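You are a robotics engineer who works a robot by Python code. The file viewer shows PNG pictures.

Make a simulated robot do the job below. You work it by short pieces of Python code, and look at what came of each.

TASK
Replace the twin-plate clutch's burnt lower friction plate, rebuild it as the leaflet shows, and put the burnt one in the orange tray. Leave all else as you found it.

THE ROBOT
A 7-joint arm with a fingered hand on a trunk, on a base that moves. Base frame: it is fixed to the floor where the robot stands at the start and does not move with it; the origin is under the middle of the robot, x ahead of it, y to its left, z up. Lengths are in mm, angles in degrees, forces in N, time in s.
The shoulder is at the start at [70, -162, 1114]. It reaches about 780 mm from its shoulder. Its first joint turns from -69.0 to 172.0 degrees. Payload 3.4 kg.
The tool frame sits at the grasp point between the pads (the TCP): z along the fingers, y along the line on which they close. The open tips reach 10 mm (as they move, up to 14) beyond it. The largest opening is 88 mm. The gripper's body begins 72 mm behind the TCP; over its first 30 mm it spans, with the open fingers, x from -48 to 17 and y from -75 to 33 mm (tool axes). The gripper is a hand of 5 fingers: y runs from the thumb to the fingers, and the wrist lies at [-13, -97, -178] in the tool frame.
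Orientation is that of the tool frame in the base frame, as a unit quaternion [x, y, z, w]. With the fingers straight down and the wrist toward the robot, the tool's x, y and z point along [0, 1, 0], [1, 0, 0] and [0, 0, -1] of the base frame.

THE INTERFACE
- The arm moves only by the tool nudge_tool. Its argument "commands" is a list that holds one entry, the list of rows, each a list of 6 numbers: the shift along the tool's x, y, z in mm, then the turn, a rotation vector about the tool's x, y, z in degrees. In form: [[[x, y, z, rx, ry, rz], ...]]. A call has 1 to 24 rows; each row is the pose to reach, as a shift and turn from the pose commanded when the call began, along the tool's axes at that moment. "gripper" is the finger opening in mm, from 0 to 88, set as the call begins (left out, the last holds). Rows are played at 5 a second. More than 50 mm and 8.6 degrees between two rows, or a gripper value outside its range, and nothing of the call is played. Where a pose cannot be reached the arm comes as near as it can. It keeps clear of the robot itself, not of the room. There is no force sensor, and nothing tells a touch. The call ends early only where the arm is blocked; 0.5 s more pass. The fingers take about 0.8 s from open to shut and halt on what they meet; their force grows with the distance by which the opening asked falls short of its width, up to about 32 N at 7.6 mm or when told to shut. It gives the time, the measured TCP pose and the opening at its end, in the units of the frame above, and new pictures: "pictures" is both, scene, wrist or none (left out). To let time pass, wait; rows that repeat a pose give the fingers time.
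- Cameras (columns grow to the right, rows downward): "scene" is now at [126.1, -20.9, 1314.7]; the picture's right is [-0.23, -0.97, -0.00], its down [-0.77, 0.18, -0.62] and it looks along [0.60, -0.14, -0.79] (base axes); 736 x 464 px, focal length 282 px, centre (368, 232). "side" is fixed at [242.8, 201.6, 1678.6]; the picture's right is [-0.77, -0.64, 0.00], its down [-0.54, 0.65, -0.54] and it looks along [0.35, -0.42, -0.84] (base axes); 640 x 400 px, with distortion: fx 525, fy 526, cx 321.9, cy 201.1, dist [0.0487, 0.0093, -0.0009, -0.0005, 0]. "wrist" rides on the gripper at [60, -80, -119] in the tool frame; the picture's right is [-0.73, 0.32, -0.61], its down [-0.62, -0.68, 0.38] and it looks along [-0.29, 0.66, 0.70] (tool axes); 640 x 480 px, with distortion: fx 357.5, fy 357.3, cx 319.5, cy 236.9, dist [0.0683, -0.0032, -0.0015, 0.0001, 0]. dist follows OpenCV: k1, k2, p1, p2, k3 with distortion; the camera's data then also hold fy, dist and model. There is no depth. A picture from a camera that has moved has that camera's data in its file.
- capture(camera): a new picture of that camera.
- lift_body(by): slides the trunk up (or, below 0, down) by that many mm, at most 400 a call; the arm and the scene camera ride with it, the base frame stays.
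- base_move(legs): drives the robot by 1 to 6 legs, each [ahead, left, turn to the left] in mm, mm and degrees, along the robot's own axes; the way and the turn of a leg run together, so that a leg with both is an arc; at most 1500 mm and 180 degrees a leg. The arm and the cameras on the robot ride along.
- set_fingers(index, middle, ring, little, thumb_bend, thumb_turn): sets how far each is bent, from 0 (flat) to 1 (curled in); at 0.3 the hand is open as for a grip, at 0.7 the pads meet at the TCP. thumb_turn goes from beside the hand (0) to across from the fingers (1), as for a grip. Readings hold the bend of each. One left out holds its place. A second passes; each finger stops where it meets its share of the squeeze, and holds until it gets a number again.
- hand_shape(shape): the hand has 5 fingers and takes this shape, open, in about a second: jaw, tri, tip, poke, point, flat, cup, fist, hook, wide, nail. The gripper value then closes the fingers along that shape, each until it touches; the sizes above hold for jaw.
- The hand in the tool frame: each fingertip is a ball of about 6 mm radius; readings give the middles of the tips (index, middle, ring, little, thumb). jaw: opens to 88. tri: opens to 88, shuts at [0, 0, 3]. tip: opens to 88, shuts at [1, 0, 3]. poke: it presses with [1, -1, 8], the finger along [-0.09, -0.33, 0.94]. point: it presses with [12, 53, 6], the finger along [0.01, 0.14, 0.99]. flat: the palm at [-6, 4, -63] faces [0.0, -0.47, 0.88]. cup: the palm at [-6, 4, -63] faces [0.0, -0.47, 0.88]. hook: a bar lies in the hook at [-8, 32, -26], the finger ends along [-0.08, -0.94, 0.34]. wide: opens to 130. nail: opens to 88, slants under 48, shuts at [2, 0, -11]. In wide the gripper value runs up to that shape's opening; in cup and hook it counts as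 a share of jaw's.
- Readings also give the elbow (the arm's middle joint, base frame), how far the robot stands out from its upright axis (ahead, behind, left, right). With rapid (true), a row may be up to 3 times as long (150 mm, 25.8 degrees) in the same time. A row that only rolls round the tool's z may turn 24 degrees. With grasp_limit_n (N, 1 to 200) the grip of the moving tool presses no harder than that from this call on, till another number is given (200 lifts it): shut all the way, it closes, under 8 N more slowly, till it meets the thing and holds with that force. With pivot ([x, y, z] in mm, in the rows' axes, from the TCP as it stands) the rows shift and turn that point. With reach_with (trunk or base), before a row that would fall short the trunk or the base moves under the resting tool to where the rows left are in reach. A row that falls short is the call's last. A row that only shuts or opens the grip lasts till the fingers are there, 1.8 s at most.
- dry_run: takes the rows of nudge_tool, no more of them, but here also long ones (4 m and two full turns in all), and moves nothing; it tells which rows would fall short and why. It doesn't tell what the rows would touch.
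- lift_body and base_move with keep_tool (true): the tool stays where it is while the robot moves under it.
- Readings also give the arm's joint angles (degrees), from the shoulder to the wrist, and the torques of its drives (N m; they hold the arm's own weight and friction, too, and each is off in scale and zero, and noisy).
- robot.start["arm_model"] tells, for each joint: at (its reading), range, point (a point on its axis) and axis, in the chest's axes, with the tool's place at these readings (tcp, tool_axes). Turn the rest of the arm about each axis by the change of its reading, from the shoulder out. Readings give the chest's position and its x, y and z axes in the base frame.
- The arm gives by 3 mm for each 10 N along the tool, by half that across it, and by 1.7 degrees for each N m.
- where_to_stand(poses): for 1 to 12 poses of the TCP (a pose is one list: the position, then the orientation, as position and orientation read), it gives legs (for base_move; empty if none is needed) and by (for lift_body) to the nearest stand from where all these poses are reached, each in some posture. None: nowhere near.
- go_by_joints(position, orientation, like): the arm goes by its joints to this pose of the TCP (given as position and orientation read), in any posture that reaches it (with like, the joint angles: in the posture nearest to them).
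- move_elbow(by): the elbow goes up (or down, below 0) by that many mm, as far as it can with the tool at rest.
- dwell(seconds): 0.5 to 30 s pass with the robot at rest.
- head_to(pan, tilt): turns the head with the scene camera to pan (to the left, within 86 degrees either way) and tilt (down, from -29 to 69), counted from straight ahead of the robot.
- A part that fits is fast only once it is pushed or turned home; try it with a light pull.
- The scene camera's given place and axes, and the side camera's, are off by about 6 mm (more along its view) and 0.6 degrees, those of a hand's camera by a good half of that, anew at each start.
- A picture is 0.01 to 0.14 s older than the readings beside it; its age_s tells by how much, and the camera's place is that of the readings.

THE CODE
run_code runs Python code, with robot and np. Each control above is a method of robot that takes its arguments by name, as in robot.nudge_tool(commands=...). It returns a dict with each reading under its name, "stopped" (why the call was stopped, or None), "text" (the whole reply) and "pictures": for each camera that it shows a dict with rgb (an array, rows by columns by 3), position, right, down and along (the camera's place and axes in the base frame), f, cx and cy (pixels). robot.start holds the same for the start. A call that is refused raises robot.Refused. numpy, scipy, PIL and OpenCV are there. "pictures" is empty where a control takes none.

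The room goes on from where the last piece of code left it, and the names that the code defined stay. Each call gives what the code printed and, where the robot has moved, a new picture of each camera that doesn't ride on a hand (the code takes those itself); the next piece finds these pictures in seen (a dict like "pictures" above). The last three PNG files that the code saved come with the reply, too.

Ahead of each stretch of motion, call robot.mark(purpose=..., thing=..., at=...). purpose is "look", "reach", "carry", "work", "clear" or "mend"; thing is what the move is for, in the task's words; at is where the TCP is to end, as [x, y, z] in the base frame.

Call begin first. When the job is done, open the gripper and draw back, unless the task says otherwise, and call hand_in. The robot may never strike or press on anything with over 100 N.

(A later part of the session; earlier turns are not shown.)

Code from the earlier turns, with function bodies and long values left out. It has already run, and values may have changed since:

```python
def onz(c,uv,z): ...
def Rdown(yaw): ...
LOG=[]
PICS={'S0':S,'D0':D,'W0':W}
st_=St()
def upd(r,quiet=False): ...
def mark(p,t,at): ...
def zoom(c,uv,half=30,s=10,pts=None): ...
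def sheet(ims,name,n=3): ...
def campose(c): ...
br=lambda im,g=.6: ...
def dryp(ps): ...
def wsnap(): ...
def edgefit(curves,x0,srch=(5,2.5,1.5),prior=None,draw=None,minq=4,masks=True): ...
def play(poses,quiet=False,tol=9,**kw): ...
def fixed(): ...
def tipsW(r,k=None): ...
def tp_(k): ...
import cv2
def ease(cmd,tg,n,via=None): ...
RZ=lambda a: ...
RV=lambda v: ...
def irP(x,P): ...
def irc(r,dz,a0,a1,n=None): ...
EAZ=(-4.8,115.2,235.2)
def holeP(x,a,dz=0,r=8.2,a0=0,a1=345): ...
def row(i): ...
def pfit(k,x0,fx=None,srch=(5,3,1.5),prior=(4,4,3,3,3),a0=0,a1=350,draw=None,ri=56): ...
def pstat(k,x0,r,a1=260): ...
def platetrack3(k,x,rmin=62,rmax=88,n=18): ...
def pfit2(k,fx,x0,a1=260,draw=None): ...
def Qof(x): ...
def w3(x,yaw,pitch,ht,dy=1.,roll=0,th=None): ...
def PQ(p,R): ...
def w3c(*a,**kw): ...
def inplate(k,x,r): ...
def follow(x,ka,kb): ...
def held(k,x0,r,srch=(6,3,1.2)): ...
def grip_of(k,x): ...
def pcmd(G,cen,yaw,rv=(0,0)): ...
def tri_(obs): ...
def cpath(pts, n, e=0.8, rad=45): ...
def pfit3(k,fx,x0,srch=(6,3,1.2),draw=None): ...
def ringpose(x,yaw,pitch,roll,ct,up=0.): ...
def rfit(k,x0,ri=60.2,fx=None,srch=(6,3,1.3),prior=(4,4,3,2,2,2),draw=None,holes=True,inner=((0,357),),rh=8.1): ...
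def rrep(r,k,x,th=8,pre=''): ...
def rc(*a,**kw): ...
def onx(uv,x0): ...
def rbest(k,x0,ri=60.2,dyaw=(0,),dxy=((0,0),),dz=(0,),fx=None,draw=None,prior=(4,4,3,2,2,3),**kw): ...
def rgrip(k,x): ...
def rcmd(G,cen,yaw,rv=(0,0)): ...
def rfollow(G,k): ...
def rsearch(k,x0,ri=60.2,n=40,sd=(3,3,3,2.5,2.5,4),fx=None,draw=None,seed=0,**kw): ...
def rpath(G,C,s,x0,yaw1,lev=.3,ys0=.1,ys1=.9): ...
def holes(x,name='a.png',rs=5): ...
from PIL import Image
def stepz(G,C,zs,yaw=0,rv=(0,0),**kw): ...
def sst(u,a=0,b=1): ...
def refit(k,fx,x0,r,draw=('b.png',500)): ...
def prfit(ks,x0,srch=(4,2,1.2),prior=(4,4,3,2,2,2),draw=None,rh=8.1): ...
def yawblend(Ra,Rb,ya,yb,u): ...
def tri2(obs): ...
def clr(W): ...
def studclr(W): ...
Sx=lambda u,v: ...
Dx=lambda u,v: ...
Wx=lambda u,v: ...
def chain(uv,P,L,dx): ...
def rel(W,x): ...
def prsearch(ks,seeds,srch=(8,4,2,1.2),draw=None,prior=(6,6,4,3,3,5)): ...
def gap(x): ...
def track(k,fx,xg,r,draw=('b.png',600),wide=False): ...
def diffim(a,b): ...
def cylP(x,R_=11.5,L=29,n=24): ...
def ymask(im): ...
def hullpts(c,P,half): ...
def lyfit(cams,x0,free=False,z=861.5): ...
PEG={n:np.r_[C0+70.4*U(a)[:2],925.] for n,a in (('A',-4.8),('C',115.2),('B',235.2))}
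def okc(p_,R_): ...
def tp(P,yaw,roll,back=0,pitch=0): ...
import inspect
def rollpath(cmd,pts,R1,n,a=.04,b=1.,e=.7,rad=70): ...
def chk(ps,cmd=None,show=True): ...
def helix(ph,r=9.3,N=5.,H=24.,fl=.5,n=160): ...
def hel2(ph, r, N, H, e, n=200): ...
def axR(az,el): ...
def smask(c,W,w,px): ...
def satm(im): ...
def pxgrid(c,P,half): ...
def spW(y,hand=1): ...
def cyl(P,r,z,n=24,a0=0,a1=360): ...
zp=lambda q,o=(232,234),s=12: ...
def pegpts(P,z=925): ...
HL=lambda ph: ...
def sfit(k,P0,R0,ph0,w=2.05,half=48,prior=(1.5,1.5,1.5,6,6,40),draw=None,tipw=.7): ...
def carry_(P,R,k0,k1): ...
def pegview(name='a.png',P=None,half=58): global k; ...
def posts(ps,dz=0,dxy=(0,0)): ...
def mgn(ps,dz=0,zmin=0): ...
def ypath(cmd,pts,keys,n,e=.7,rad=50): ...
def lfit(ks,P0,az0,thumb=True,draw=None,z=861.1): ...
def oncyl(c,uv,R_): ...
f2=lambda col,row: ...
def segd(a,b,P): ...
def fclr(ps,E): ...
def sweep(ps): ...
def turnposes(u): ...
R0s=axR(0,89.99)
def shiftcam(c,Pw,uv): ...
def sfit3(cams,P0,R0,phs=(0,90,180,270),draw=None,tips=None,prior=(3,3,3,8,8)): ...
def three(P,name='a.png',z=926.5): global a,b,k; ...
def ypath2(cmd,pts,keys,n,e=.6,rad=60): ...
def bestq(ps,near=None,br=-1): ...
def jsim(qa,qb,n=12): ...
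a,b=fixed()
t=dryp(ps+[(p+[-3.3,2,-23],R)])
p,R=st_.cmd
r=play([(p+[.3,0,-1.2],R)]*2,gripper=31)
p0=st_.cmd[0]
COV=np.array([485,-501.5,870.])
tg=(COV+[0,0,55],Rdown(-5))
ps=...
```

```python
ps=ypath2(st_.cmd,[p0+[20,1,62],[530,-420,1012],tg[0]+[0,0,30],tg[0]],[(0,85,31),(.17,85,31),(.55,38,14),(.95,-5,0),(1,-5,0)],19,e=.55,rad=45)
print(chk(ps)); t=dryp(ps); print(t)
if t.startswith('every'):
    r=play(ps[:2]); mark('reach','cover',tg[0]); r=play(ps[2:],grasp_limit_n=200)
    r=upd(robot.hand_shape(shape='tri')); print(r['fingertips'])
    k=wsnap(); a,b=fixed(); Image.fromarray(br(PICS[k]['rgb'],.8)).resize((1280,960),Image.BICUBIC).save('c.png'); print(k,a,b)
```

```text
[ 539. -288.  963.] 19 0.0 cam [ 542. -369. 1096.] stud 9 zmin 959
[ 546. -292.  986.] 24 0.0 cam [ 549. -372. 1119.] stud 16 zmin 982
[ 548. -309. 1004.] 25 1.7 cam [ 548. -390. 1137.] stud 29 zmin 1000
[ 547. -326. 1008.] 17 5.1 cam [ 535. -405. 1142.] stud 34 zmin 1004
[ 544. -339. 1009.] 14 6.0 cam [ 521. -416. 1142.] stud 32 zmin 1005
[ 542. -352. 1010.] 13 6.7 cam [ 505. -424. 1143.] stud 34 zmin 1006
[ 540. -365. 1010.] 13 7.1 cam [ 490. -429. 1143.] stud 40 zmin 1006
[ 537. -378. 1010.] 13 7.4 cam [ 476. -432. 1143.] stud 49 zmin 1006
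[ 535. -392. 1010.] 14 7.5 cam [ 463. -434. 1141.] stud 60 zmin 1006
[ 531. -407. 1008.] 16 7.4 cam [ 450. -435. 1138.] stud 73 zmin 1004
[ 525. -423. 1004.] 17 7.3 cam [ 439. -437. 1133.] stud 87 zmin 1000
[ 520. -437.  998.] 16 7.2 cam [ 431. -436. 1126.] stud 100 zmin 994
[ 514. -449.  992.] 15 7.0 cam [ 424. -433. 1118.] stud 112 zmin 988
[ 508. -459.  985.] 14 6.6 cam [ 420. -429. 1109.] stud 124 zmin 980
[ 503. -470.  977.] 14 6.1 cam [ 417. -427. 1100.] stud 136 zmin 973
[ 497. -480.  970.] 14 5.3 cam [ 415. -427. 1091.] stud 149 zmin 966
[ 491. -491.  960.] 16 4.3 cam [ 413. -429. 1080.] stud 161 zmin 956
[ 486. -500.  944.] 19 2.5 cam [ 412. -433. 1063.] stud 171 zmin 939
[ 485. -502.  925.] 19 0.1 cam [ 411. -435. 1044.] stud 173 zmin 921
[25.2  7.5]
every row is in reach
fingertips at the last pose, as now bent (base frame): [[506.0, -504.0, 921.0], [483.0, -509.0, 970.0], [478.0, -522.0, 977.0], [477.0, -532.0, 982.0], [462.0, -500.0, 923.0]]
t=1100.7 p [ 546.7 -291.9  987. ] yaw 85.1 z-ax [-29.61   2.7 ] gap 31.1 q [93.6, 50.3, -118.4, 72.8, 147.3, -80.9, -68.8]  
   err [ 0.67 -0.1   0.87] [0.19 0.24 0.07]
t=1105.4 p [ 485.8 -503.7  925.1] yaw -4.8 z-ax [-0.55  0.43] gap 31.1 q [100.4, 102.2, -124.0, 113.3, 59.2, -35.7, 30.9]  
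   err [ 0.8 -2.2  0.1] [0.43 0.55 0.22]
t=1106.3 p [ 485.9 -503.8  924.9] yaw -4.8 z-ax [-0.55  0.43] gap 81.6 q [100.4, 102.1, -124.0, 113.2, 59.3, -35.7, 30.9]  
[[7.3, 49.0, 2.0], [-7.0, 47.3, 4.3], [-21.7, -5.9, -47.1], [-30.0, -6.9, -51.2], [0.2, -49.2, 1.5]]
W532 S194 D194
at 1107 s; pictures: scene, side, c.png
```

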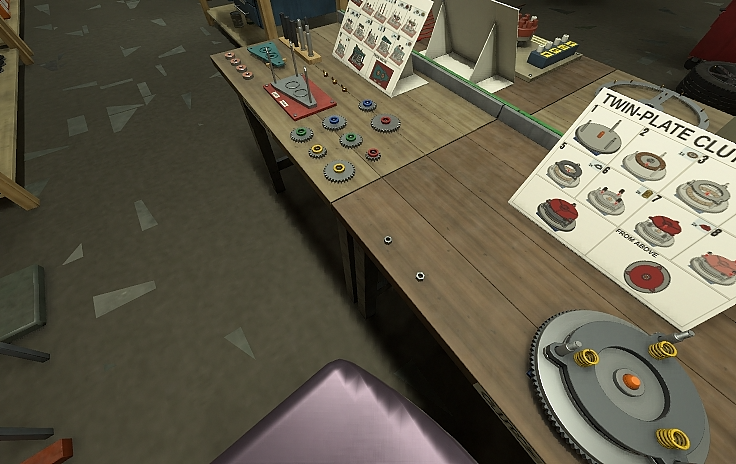

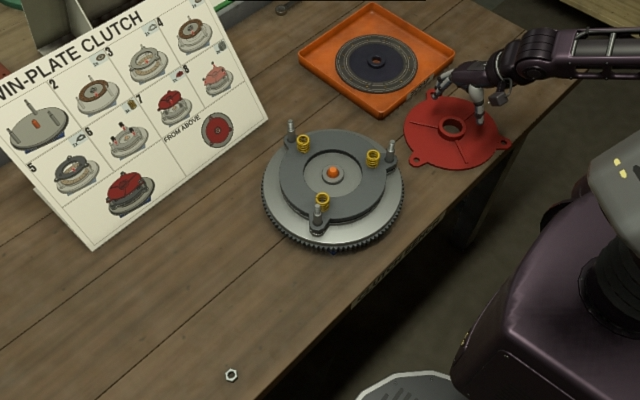

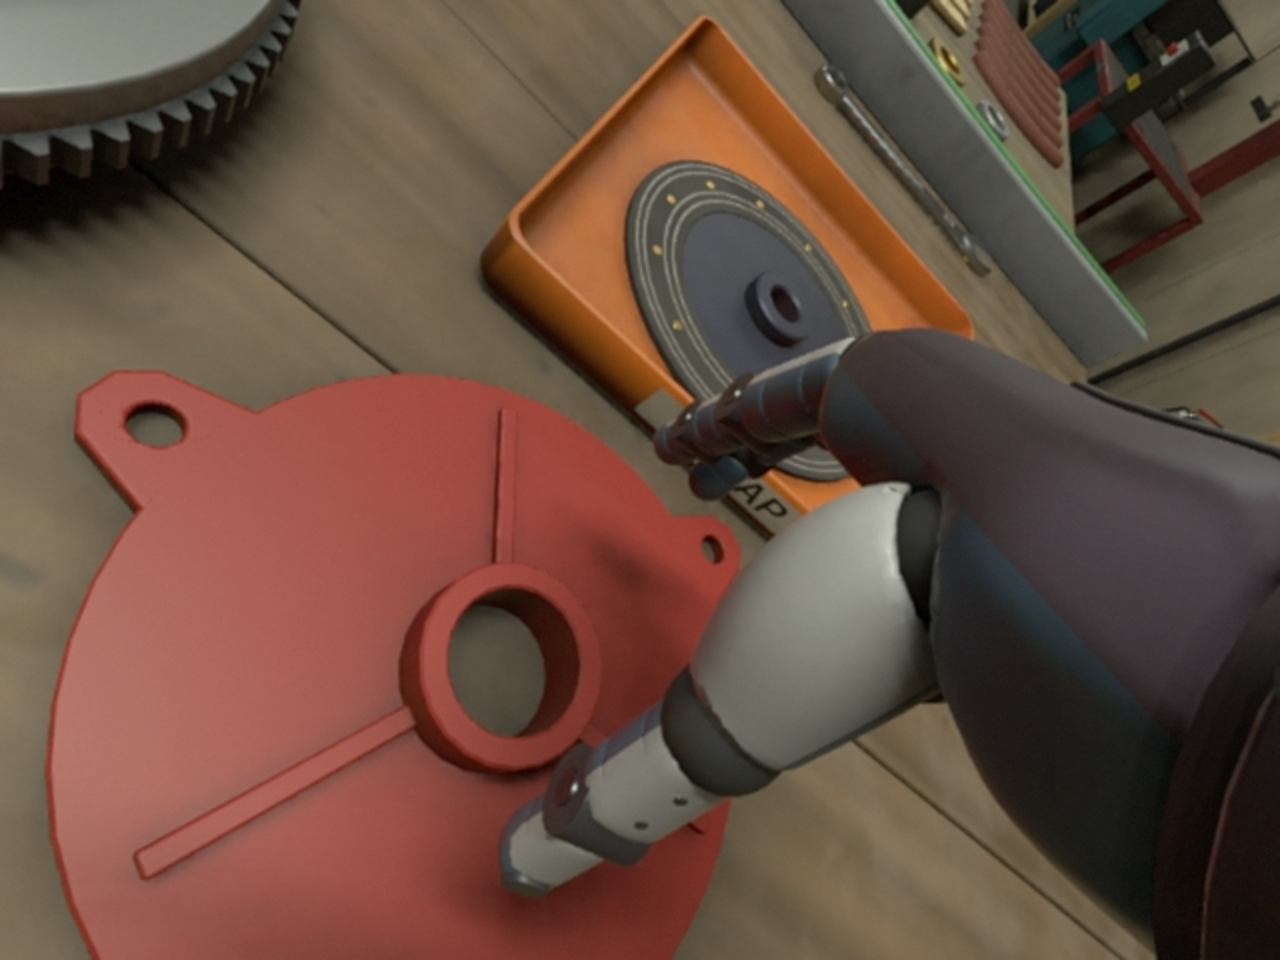

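```python
def avg(cam,n=8):
    return np.mean([robot.capture(camera=cam)['pictures'][cam]['rgb'].astype(float) for _ in range(n)],0)
Dm=avg('side',10); Sm=avg('scene',10)
Image.fromarray(br(Dm[200:400,300:560],.4)).resize((1300,1000),Image.BICUBIC).save('a.png')
Image.fromarray(br(Sm[200:464,220:560],.45)).resize((1360,1056),Image.BICUBIC).save('b.png')
print([kk for kk in PICS if kk[0]=='D'][:30])
ks=[kk for kk in PICS if kk[0]=='D' and kk[1:].isdigit()][:12]
sheet([cv2.putText(zoom(PICS[kk],(333,180),80,2),kk,(5,300),0,.7,(0,255,0),2) for kk in ks],'c.png',4)
```

```text
['D0', 'D2', 'D3', 'D4', 'D5', 'D6', 'D11', 'D12', 'D13', 'D14', 'D15', 'D16', 'D17', 'D18', 'D19', 'D20', 'D21', 'D22', 'D23', 'D24', 'D25', 'D26', 'D27', 'D28', 'D29', 'D30', 'D31', 'D32', 'D33', 'D34']
at 1107 s; pictures: a.png, b.png, c.png
```

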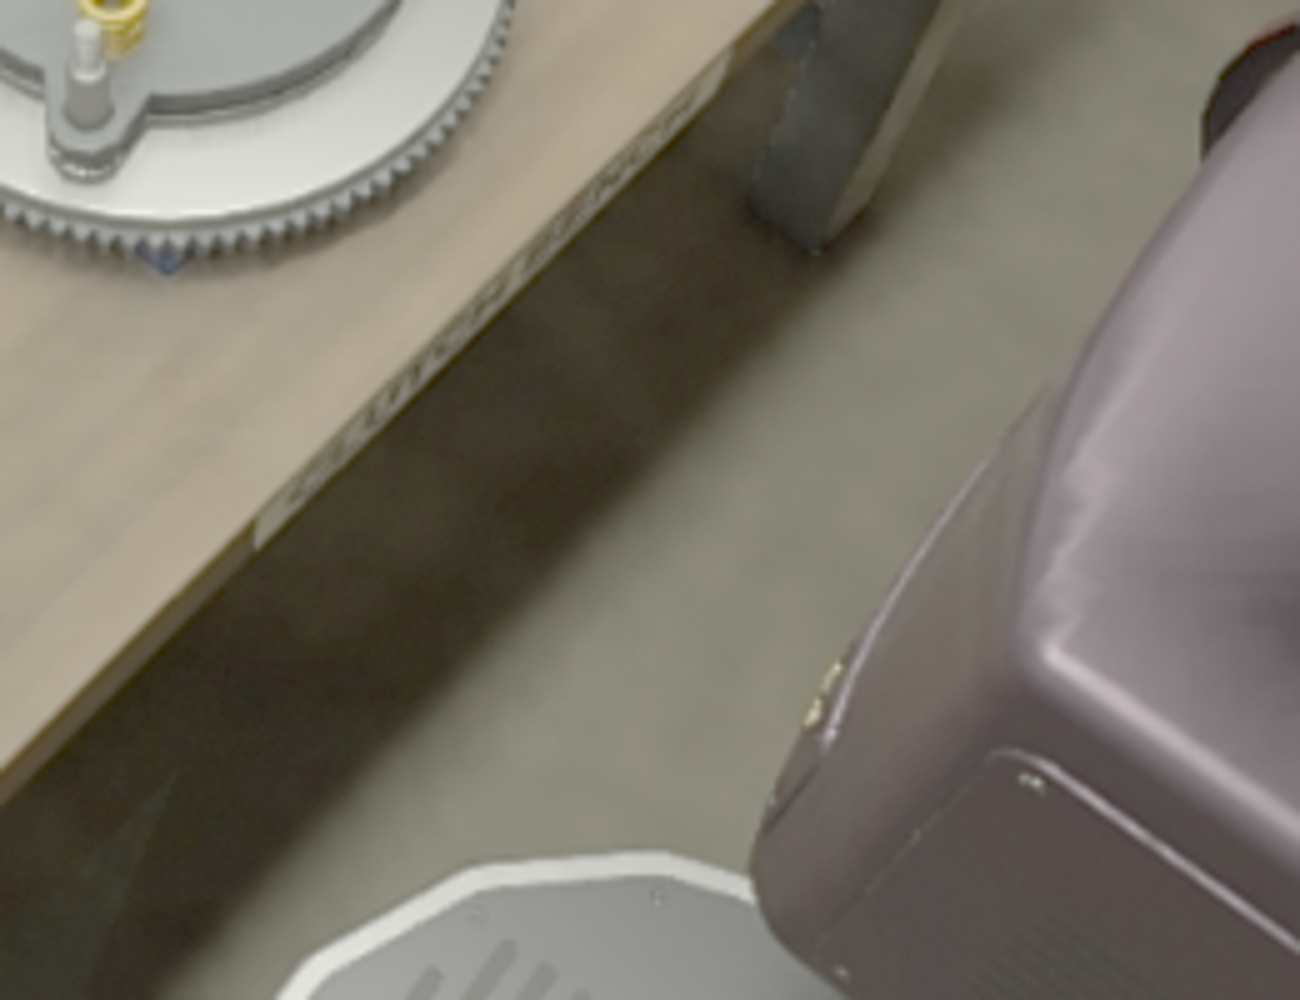

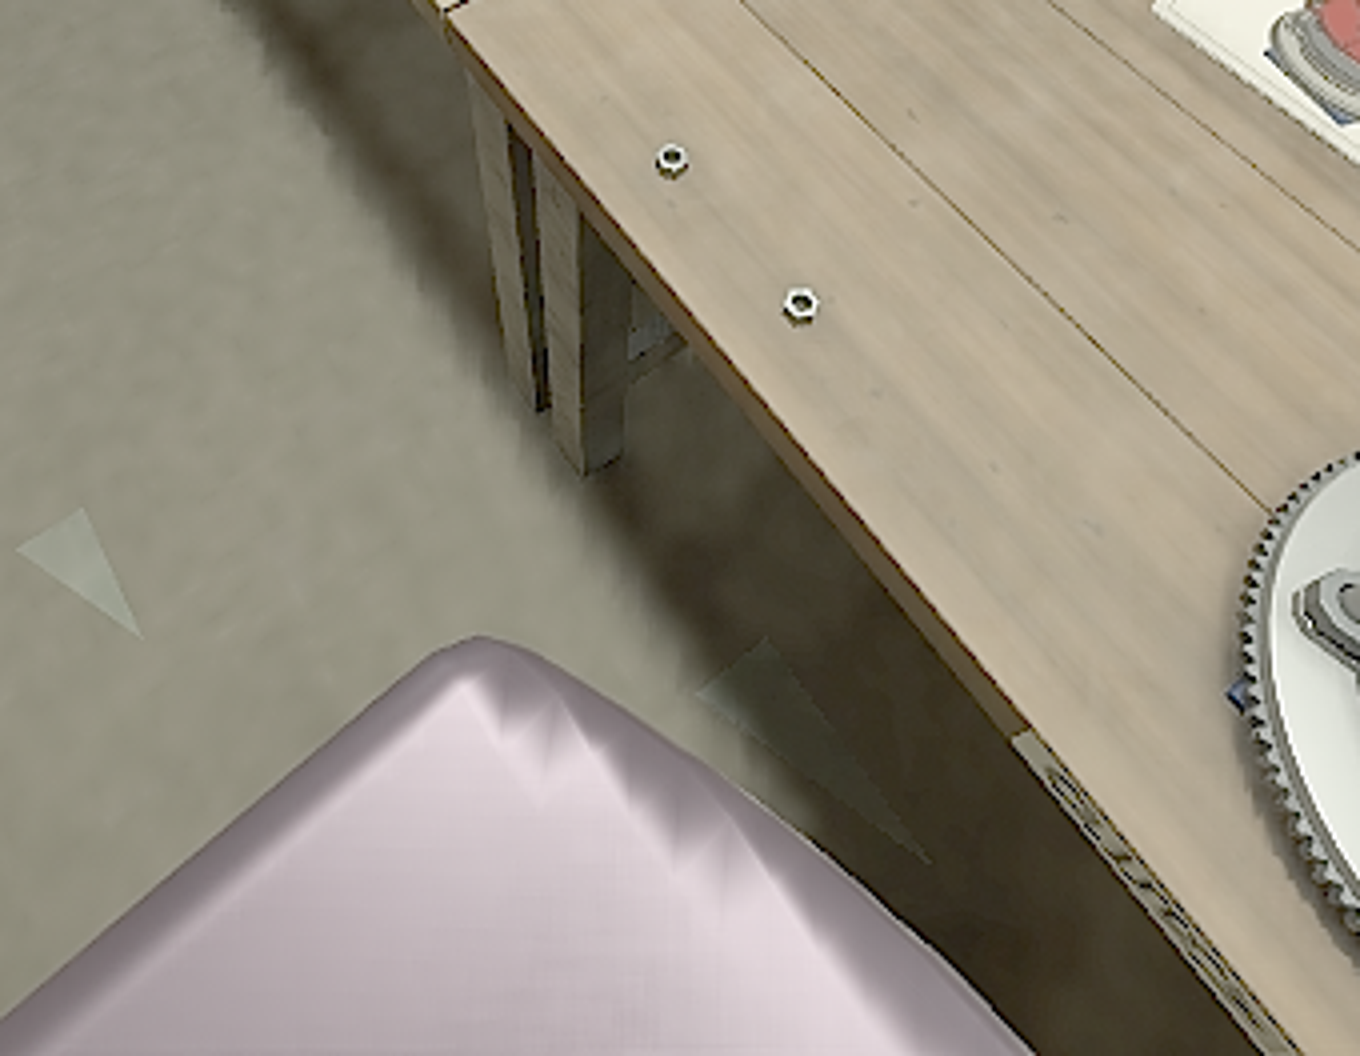

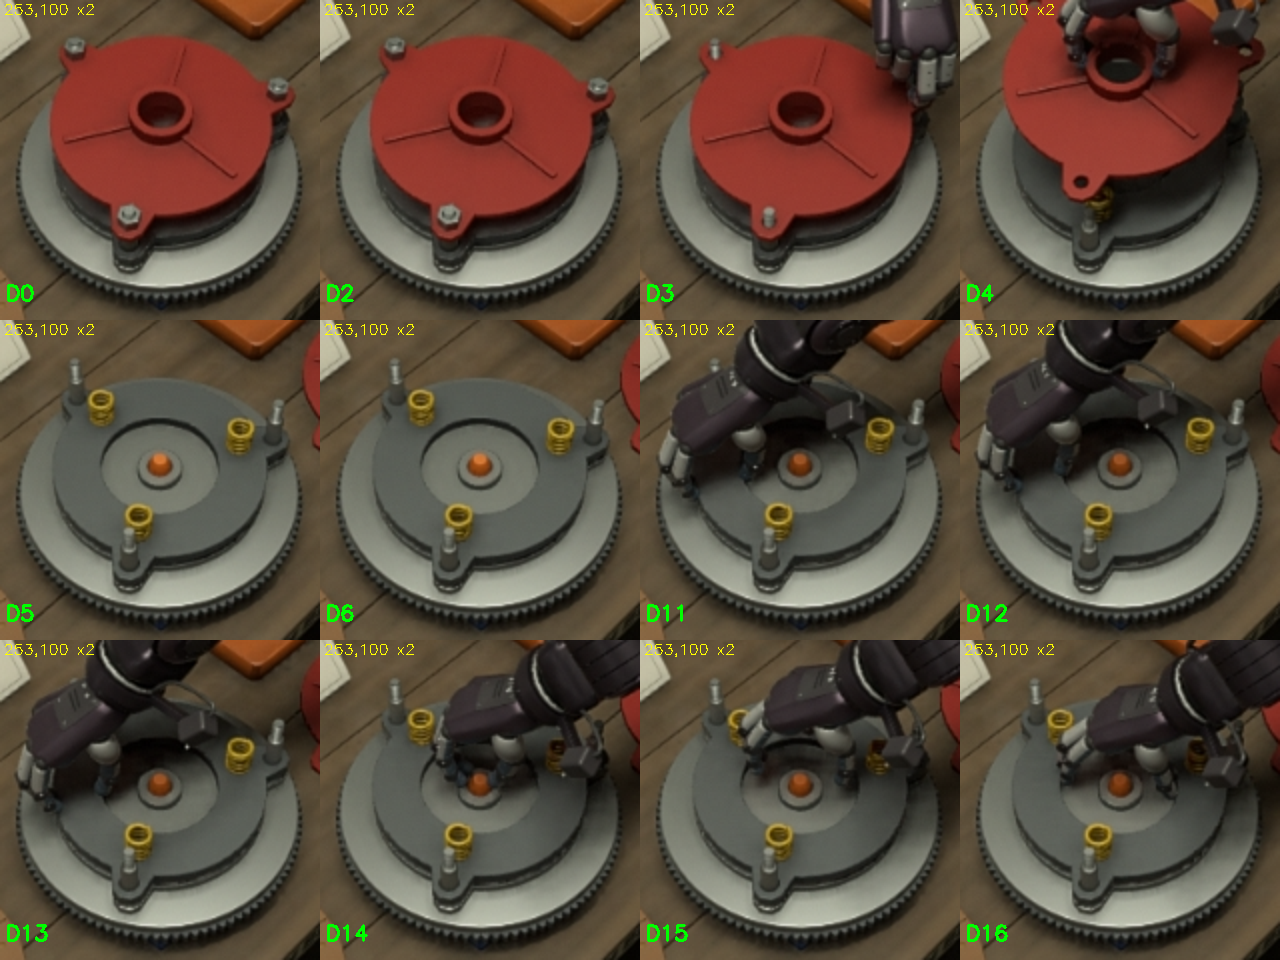

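```python
c1=dict(PICS['D5']); c1['rgb']=((PICS['D5']['rgb'].astype(float)+PICS['D6']['rgb'])/2).astype('u1'); c2=dict(PICS[b]); c2['rgb']=Dm.astype('u1')
d=np.clip(128+3*(Dm-c1['rgb']*Dm[140:150,230:250].mean()/c1['rgb'][140:150,230:250].mean()),0,255).astype('u1'); c3=dict(c2); c3['rgb']=d
sheet([zoom(c_,(333,182),75,4) for c_ in (c1,c2,c3)],'a.png',3)
for c_ in (c1,c2):
    x,info=prfit([c_],np.array([574.3,-231.8,925.,0,0,0.]),srch=(2,1.5,1.2),prior=(2,2,3,.2,.2,1.)); print(x,info)
```

```text
[ 574.86 -232.61  924.9     0.14    0.23   -0.13] 116:0.22 32:0.20 2:0.41 13:0.50 19:0.39 8:0.21 19:0.18
[ 574.53 -231.96  925.08    0.12    0.12   -0.04] 117:0.22 33:0.16 2:0.39 18:0.34 17:0.22 7:0.14 18:0.18
at 1107 s; pictures: a.png
```

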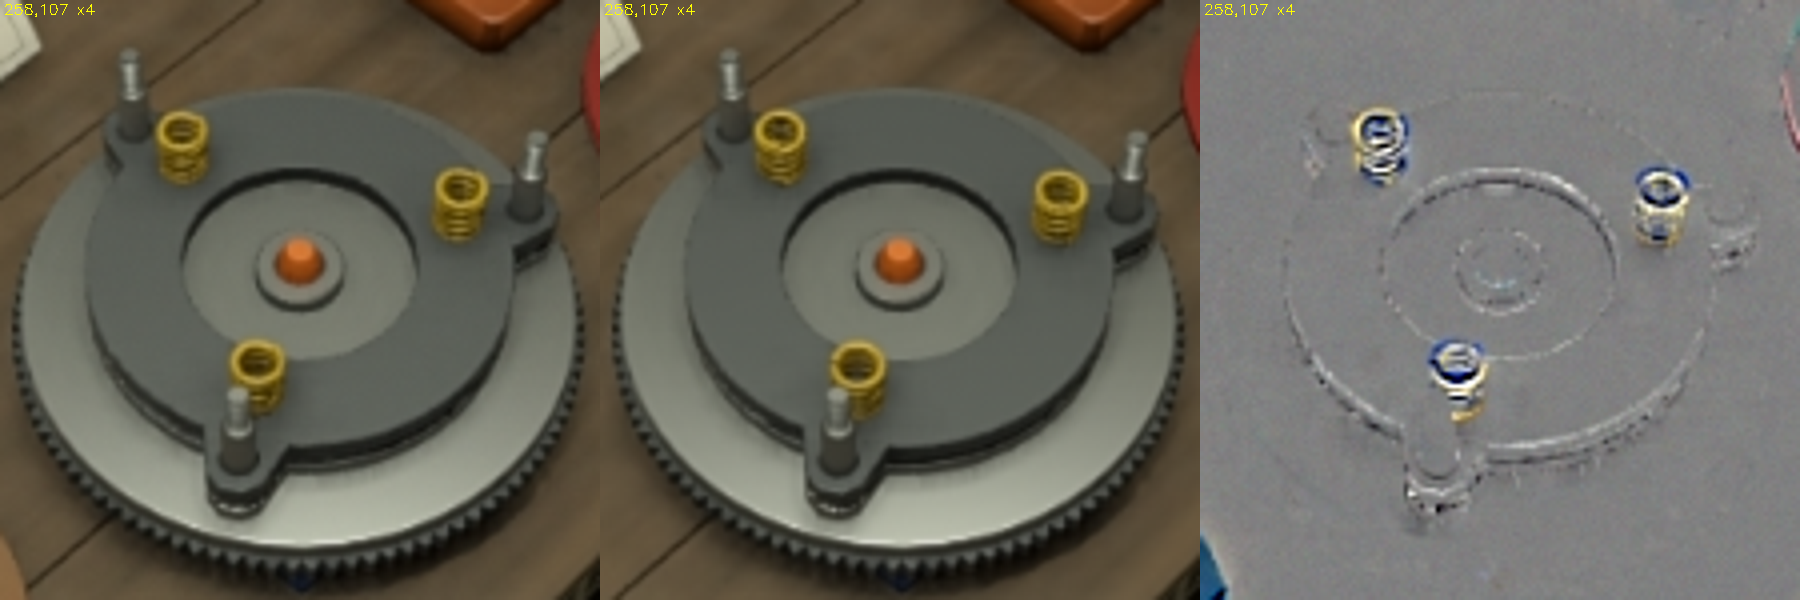

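```python
def covcur(kk,parts='hrHe'):
    cur=[]
    if 'h' in parts: cur+=[(kk,lambda x:irP(x,irc(CV['ri'],CV['hz'],0,357)))]
    if 'H' in parts: cur+=[(kk,lambda x:irP(x,irc(CV['ro'],CV['hz'],0,357)))]
    if 'r' in parts: cur+=[(kk,lambda x,a_=a_:irP(x,irc(CV['R'],0,a_+14,a_+106))) for a_ in EAZ]
    if 'e' in parts: cur+=[(kk,lambda x,a_=a_:holeP(x,a_,r=CV['rh'])) for a_ in EAZ]
    return cur
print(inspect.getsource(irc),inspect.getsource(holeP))
c=PICS[k]
print(onz(c,np.array([[155,424],[712,549]])/2-.25,858),onz(c,np.array([[447,665],[580,665],[513,590],[513,737]])/2-.25,874))
CV=dict(ri=18.,ro=26.,hz=15.,R=94.8,rh=6.2)
def cvf(y):
    return y
cur=[(k,lambda y:irP(np.r_[y[:2],858,0,0,y[2]],irc(y[3],y[4],0,357))),(k,lambda y:irP(np.r_[y[:2],858,0,0,y[2]],irc(y[5],y[4],0,357)))]+[(k,lambda y,a_=a_:irP(np.r_[y[:2],858,0,0,y[2]],irc(y[6],0,a_+14,a_+106))) for a_ in EAZ]+[(k,lambda y,a_=a_:holeP(np.r_[y[:2],858,0,0,y[2]],a_,r=y[7])) for a_ in EAZ]
y,info=edgefit(cur,[485,-501.5,-30,18,15,26,94.8,6.2],srch=(6,3,1.5),prior=[4,4,3,2,2,2,2,1],minq=2,masks=False,draw=('a.png',1000)); print(y,info)
```

```text
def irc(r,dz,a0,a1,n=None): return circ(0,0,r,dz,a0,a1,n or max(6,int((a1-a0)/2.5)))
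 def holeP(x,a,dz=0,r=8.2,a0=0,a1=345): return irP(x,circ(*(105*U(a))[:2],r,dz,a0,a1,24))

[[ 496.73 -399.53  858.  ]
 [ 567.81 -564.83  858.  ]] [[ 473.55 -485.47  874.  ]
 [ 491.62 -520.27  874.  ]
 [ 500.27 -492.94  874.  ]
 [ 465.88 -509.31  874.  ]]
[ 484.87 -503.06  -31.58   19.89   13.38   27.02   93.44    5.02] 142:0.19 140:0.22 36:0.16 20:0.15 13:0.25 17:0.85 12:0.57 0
at 1107 s; pictures: a.png
```

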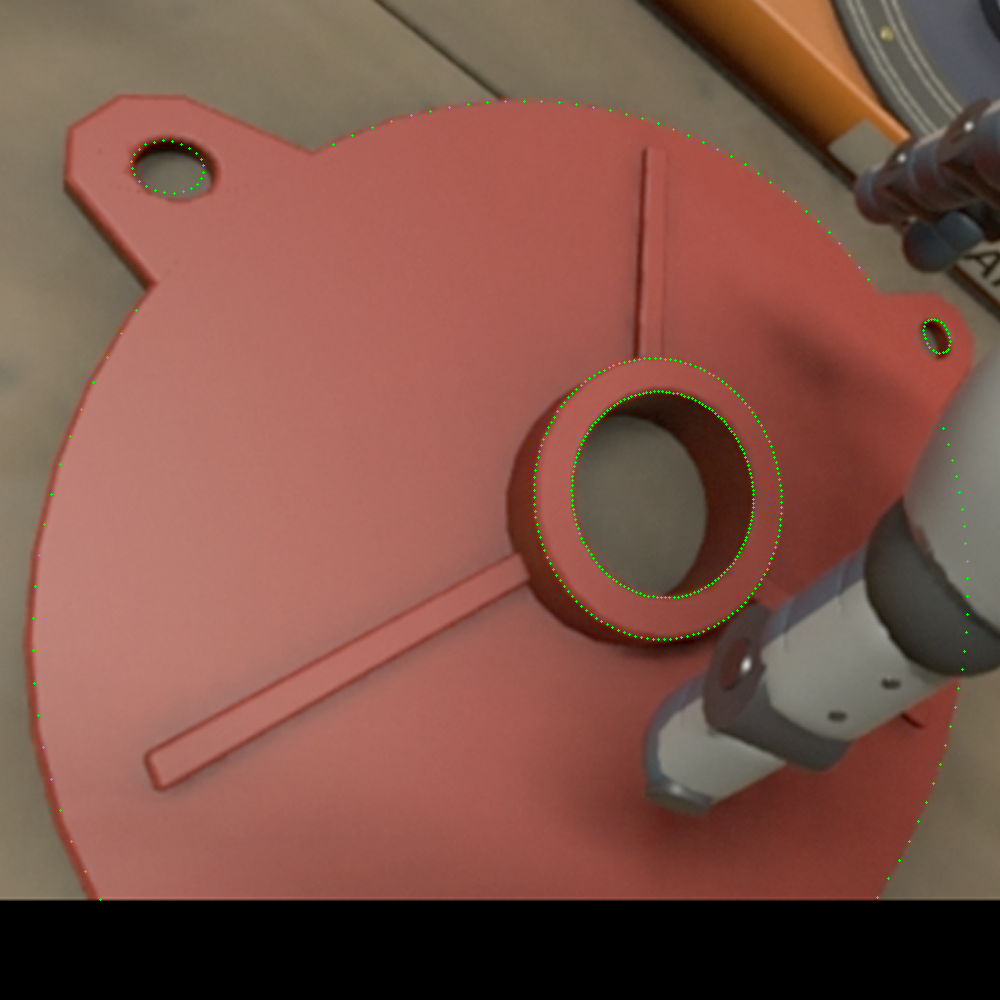

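```python
X6=lambda y:np.r_[y[:3],0,0,y[3]]
cur=[(k,lambda y:irP(X6(y),irc(y[4],y[5],0,357))),(k,lambda y:irP(X6(y),irc(y[6],y[5],0,357)))]+[(k,lambda y,a_=a_:irP(X6(y),irc(y[7],0,a_+14,a_+106))) for a_ in EAZ]+[(k,lambda y,a_=a_:holeP(X6(y),a_,r=6.05)) for a_ in EAZ]
y,info=edgefit(cur,[485.2,-503.3,857,-31.9,20,13.5,27.1,94],srch=(2,1.5,1.2),prior=[4,4,4,3,2,2,2,2],minq=2,masks=False,draw=('a.png',800)); print(y,info)
CV=dict(ri=y[4],ro=y[6],hz=y[5],R=y[7],rh=6.05); XC=X6(y); print(campose(PICS[k])[0],st_.cmd[0])
print([ (L_['time'],L_['position'],L_['finger_gap'],L_['fingertips'][0],L_['fingertips'][4]) for L_ in LOG if L_.get('shape')=='tri' and 48<L_['finger_gap']<56 and L_['time']<200][:8])
```

```text
[ 485.78 -503.88  855.75  -31.69   20.14   13.5    27.37   94.55] 139:0.20 131:0.19 35:0.22 20:0.17 14:0.12 18:0.31 24:0.27 0
[ 485.74 -503.33  925.36] [ 485.  -501.5  925. ]
[]
at 1107 s; pictures: a.png
```

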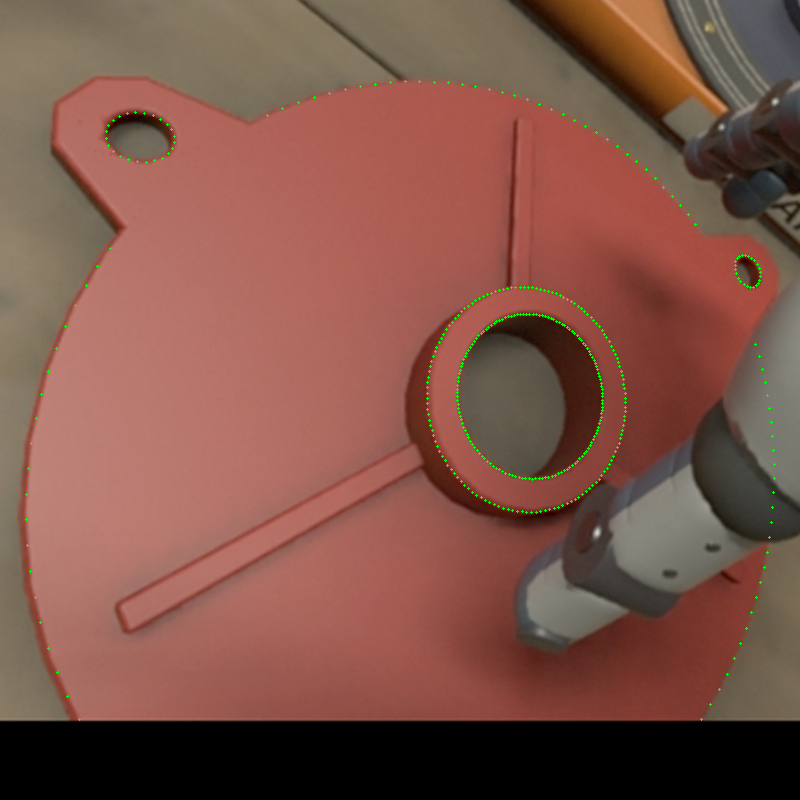

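```python
for L_ in LOG:
    if 215<L_['time']<262: print(L_['time'],L_['position'],L_.get('shape'),L_['finger_gap'],L_['fingertips'][0],L_['fingertips'][1],L_['fingertips'][4],L_['joint angles'])
```

```text
215.6 [481.0, 123.0, 860.8] tri 29.6 [7.5, 21.0, 3.1] [-7.9, 19.9, 3.4] [0.6, -22.1, 2.7] [75.1, 10.1, -115.4, 102.1, 41.3, -36.0, 43.4]
218.9 [572.5, -233.9, 1112.1] tri 29.8 [8.3, 20.8, 2.5] [-6.8, 20.9, 3.3] [0.6, -22.1, 2.7] [113.1, 71.9, -106.9, 122.7, 81.5, -57.1, 29.8]
219.8 [572.2, -233.5, 1111.8] tri 75.4 [8.5, 44.0, 3.1] [-6.0, 43.8, 2.8] [0.1, -44.5, 1.8] [113.1, 71.9, -107.0, 122.9, 81.3, -57.2, 29.9]
221.7 [572.7, -233.2, 1008.0] tri 75.4 [8.5, 44.0, 3.1] [-6.0, 43.8, 2.8] [0.1, -44.5, 1.8] [117.1, 71.5, -111.0, 122.8, 82.2, -56.3, 30.0]
222.6 [575.1, -232.4, 970.1] tri 75.3 [8.5, 44.0, 3.1] [-7.9, 43.5, 3.1] [0.1, -44.5, 1.8] [111.7, 71.1, -112.8, 123.3, 74.9, -52.1, 33.4]
223.7 [573.8, -233.4, 970.3] tri 44.8 [7.8, 29.8, 4.2] [-8.3, 27.9, 3.2] [-0.9, -28.5, 4.0] [111.7, 71.2, -112.8, 123.3, 75.1, -52.0, 33.2]
224.7 [574.8, -233.6, 975.8] tri 46.8 [7.6, 30.3, 3.0] [-7.3, 28.7, 3.3] [0.0, -31.0, 3.4] [112.2, 71.0, -112.3, 123.1, 76.1, -53.0, 32.9]
226.1 [575.0, -231.8, 1035.9] tri 46.6 [7.6, 30.3, 3.0] [-7.3, 29.0, 2.7] [1.0, -30.6, 2.7] [118.2, 70.0, -106.5, 120.8, 86.1, -61.1, 29.1]
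230.0 [485.8, -506.9, 879.9] tri 46.2 [7.7, 29.7, 3.6] [-7.5, 29.3, 2.7] [0.4, -31.2, 2.6] [114.2, 107.2, -122.1, 105.8, 75.5, -46.8, 8.6]
230.9 [484.4, -505.1, 870.5] tri 46.2 [6.6, 29.1, 2.9] [-7.5, 29.3, 2.7] [-0.5, -31.5, 2.0] [113.2, 106.8, -124.2, 105.7, 73.7, -43.4, 10.0]
232.3 [485.5, -503.2, 868.3] tri 75.5 [8.3, 43.3, 3.7] [-7.1, 42.8, 3.1] [-0.1, -44.3, 2.8] [113.1, 106.7, -124.2, 105.7, 73.7, -43.4, 10.1]
235.3 [574.7, -228.3, 962.6] tri 68.6 [6.9, 40.9, 2.9] [-7.8, 40.6, 2.3] [-0.3, -42.4, 2.4] [107.5, 70.9, -109.7, 123.4, 73.2, -52.4, 33.8]
236.2 [574.8, -233.3, 926.2] tri 68.6 [6.9, 40.9, 2.9] [-7.8, 40.6, 2.3] [-0.3, -42.4, 2.4] [101.8, 71.1, -111.3, 123.1, 65.6, -47.9, 37.0]
237.3 [573.2, -233.1, 926.9] fingers 76.8 [5.6, 47.4, 2.7] [-8.9, 45.6, 4.1] [-2.2, -43.5, 2.7] [101.6, 71.4, -111.3, 123.6, 64.9, -47.6, 37.4]
238.6 [575.3, -233.3, 925.8] fingers 74.5 [3.9, 44.6, 3.5] [-8.5, 42.8, 3.6] [1.1, -44.2, 2.5] [101.8, 71.1, -111.2, 123.2, 65.4, -47.9, 37.1]
239.3 [575.2, -231.5, 923.4] fingers 74.5 [3.9, 44.6, 3.5] [-10.1, 42.3, 2.2] [1.1, -44.2, 2.5] [101.4, 70.9, -111.3, 123.1, 64.8, -47.6, 37.6]
240.3 [573.1, -232.5, 924.1] fingers 76.5 [5.9, 49.2, 3.3] [-10.5, 46.6, 3.4] [-1.8, -42.7, 2.0] [101.4, 71.0, -111.3, 123.4, 64.6, -47.9, 38.0]
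241.9 [576.9, -232.4, 934.5] fingers 92.6 [5.6, 53.9, 0.5] [-9.2, 56.2, 2.3] [5.0, -54.1, -0.5] [102.6, 71.1, -110.5, 123.1, 67.1, -48.7, 36.1]
244.0 [618.0, -72.6, 1010.9] tri 63.4 [7.7, 37.1, 4.2] [-7.4, 36.7, 2.8] [-0.3, -37.7, 3.5] [107.9, 43.1, -104.2, 106.0, 96.8, -48.0, 7.9]
245.8 [617.6, -172.4, 1011.4] tri 63.4 [7.7, 37.1, 4.2] [-7.4, 36.7, 2.8] [-0.3, -37.7, 3.5] [108.1, 43.1, -104.2, 106.1, 96.9, -47.9, 7.9]
246.8 [615.4, -172.7, 953.4] tri 63.4 [7.7, 37.1, 4.2] [-7.4, 36.7, 2.8] [-0.3, -37.7, 3.5] [101.7, 43.2, -106.9, 107.7, 88.1, -42.4, 11.5]
247.9 [618.0, -171.3, 924.4] tri 63.4 [7.7, 37.1, 4.2] [-7.4, 36.7, 2.8] [-0.3, -37.7, 3.5] [99.3, 42.2, -109.6, 106.3, 85.8, -38.7, 11.8]
249.3 [617.9, -171.2, 924.4] tri 27.5 [8.0, 23.8, 3.9] [-7.8, 22.8, 3.4] [0.0, -25.3, 2.9] [99.3, 42.2, -109.6, 106.3, 85.8, -38.7, 11.7]
250.4 [617.7, -171.9, 929.0] tri 31.0 [6.8, 23.1, 4.9] [-7.9, 24.2, 4.4] [0.0, -25.3, 2.9] [99.9, 42.6, -109.2, 106.8, 86.4, -39.5, 11.6]
251.4 [618.0, -172.3, 938.4] tri 26.7 [7.0, 20.6, 4.6] [-6.7, 20.9, 4.1] [-0.3, -21.4, 3.5] [101.6, 40.8, -108.7, 105.0, 89.9, -43.5, 10.2]
252.9 [617.7, -172.2, 938.2] tri 28.5 [7.0, 20.6, 4.6] [-6.7, 20.9, 4.1] [-0.3, -21.4, 3.5] [101.6, 40.8, -108.7, 105.0, 89.9, -43.5, 10.2]
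254.5 [574.1, -231.2, 950.7] tri 59.7 [6.8, 35.0, 4.0] [-7.0, 34.9, 4.2] [-0.5, -35.5, 3.2] [104.7, 54.5, -110.3, 127.6, 59.4, -55.3, 59.5]
255.3 [573.7, -233.5, 932.9] tri 59.7 [6.8, 35.0, 4.0] [-7.0, 34.9, 4.2] [-0.5, -35.5, 3.2] [101.8, 54.3, -110.9, 127.1, 55.8, -54.3, 60.6]
256.6 [574.7, -230.7, 922.9] tri 59.5 [6.8, 35.0, 4.0] [-6.5, 34.4, 2.6] [-0.5, -35.5, 3.2] [99.8, 53.9, -111.0, 126.7, 53.4, -53.8, 61.8]
257.4 [574.3, -231.2, 923.1] tri 50.1 [7.2, 31.3, 3.5] [-6.6, 29.9, 3.0] [0.3, -29.7, 3.3] [99.9, 53.8, -111.0, 126.5, 54.0, -53.8, 61.5]
258.3 [573.6, -231.7, 921.9] tri 28.0 [7.0, 22.3, 2.7] [-7.5, 21.7, 2.2] [2.2, -22.1, 1.8] [99.9, 53.9, -111.1, 126.5, 53.9, -53.9, 61.5]
260.0 [575.4, -232.2, 933.9] tri 18.0 [6.9, 16.4, 3.0] [-7.4, 14.0, 2.6] [-0.2, -15.3, 2.4] [103.2, 53.8, -112.1, 126.7, 56.7, -53.8, 60.9]
260.8 [574.2, -231.9, 931.3] tri 46.0 [7.9, 30.1, 2.8] [-7.0, 29.9, 3.6] [0.4, -30.2, 2.1] [102.7, 53.8, -112.1, 126.9, 56.0, -53.8, 61.4]
261.7 [576.3, -230.8, 922.2] tri 47.3 [7.9, 30.1, 2.8] [-7.1, 29.8, 3.4] [0.8, -31.1, 2.0] [101.0, 53.5, -112.3, 126.3, 53.8, -53.2, 62.0]
at 1107 s; pictures: none, as the robot has not moved
```

```python
tg=(np.array([484.8,-501.9,867.3]),Rdown(-6.5))
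r=play(ease(st_.cmd,tg,6),gripper=70); k=wsnap(); print(k,tipsW(r,k)[[0,1,4]],campose(PICS[k])[0])
def covfit(ks,x0,srch=(3,2,1.3),prior=(3,3,3,1,1,2),draw=None,masks=True):
    cur=[]
    for kk in ks: cur+=covcur(kk)
    return edgefit(cur,np.array(x0,float),srch=srch,prior=list(prior),minq=2,draw=draw,masks=masks)
x,info=covfit([k],XC,draw=('a.png',900),prior=(3,3,3,.3,.3,2)); print(x,info)
```

```text
t=1108.3 p [ 483.5 -501.3  867.2] yaw -6.3 z-ax [-0.55  0.27] gap 71.4 q [90.6, 94.0, -130.2, 107.7, 37.3, -23.5, 56.6]  
   err [-1.3  0.6 -0.1] [0.27 0.55 0.18]
W533 [[ 525.8 -498.5  863. ]
 [ 524.5 -512.2  864.7]
 [ 444.3 -496.9  864.7]] [ 484.94 -501.48  867.42]
[ 486.07 -503.44  855.8     0.2     0.12  -31.51] 0 24:0.24 29:0.28 19:0.25 11:0.06 0 20:0.63 0
at 1108 s; pictures: scene, side, a.png
```

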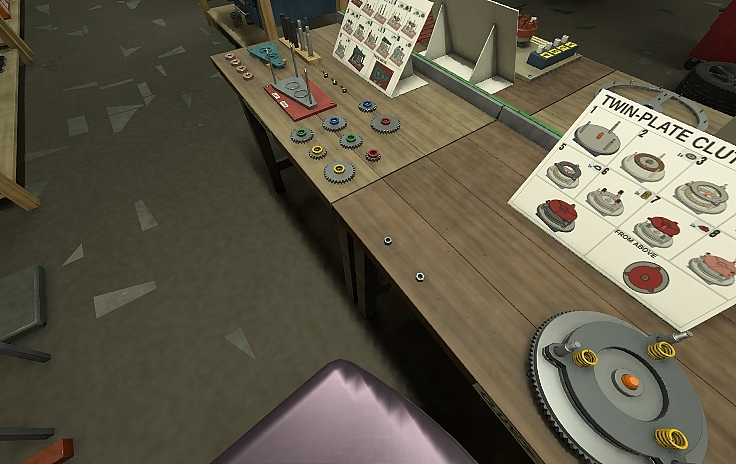

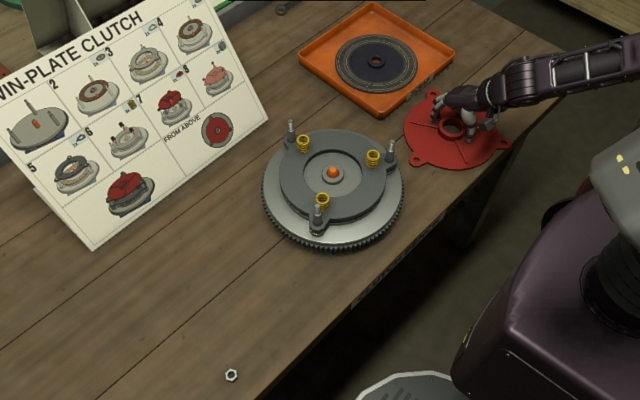

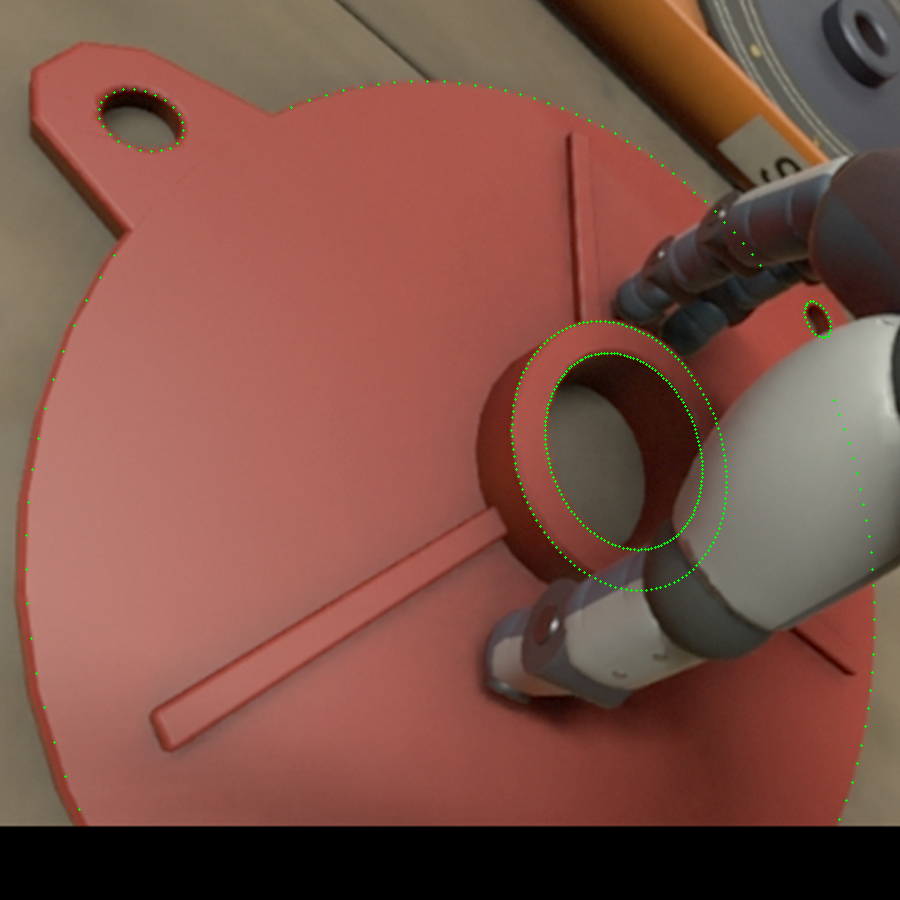

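```python
p,R=st_.cmd; tg=(p+[.6,-1.7,-.5],R)
r=play([tg]*3,gripper=44); print(r['fingertips']); k=wsnap()
x,info=covfit([k],x,prior=(3,3,3,.5,.5,2)); print(x,info); XC=x
def inhandc(x,kk):
    pc,Rcp=campose(PICS[kk]); Rw=RV([x[3],x[4],0])@RZ(x[5]); return Rcp.T@(x[:3]-pc),Rcp.T@Rw
def guessc(g,kk):
    pc,Rcp=campose(PICS[kk]); Rw=Rcp@g[1]; z=Rw[:,2]; tv=np.cross([0,0,1],z); tv=tv/max(np.linalg.norm(tv),1e-9)*np.degrees(np.arccos(np.clip(z[2],-1,1))); Rz_=RV(tv).T@Rw
    return np.r_[pc+Rcp@g[0],tv[:2],np.degrees(np.arctan2(Rz_[1,0],Rz_[0,0]))]
G0=inhandc(x,k); print(G0[0])
mark('carry','cover',[575,-232.6,970])
r=play([(tg[0]+[0,0,dz],R) for dz in (3,9,18,28)]); print(r['fingertips']); k=wsnap()
x0=guessc(G0,k); x,info=covfit([k],x0,srch=(5,3,1.5),prior=(3,3,3,3,3,2),draw=('a.png',800)); print(x0,'\n',x,info); G1=inhandc(x,k); print(G1[0])
```

```text
t=1109.4 p [ 484.8 -501.6  866.9] yaw -6.2 z-ax [-0.47  0.35] gap 40.3 q [90.4, 94.0, -130.1, 107.2, 38.0, -22.9, 55.8]  
   err [-0.6  2.   0.1] [0.35 0.47 0.34]
[[7.7, 29.0, 3.5], [-7.9, 28.7, 3.7], [-21.5, -5.4, -48.8], [-30.3, -6.9, -54.6], [-0.9, -29.5, 3.6]]
[ 486.85 -502.55  855.84    0.09    0.    -31.44] 4:0.31 30:0.29 29:0.20 19:0.21 11:0.09 0 18:0.33 0
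[-0.02  1.43 11.21]
t=1110.8 p [ 483.3 -504.   894.1] yaw -6.3 z-ax [-0.55  0.27] gap 39.6 q [90.1, 97.8, -123.4, 110.5, 47.9, -27.9, 44.9]  
   err [-2.1 -0.4 -0.7] [0.27 0.55 0.18]
[[6.6, 26.5, 3.8], [-7.5, 28.0, 2.7], [-20.6, -6.3, -48.0], [-30.7, -7.0, -52.1], [-0.4, -26.7, 2.0]]
[ 485.21 -503.94  883.99    0.17    0.12  -31.58] 
 [ 485.4  -503.17  878.68    3.4    -1.26  -32.49] 4:0.39 6:0.29 4:0.91 4:0.49 0 0 3:0.15 0
[ 0.74  1.59 16.52]
at 1111 s; pictures: scene, side, a.png
```

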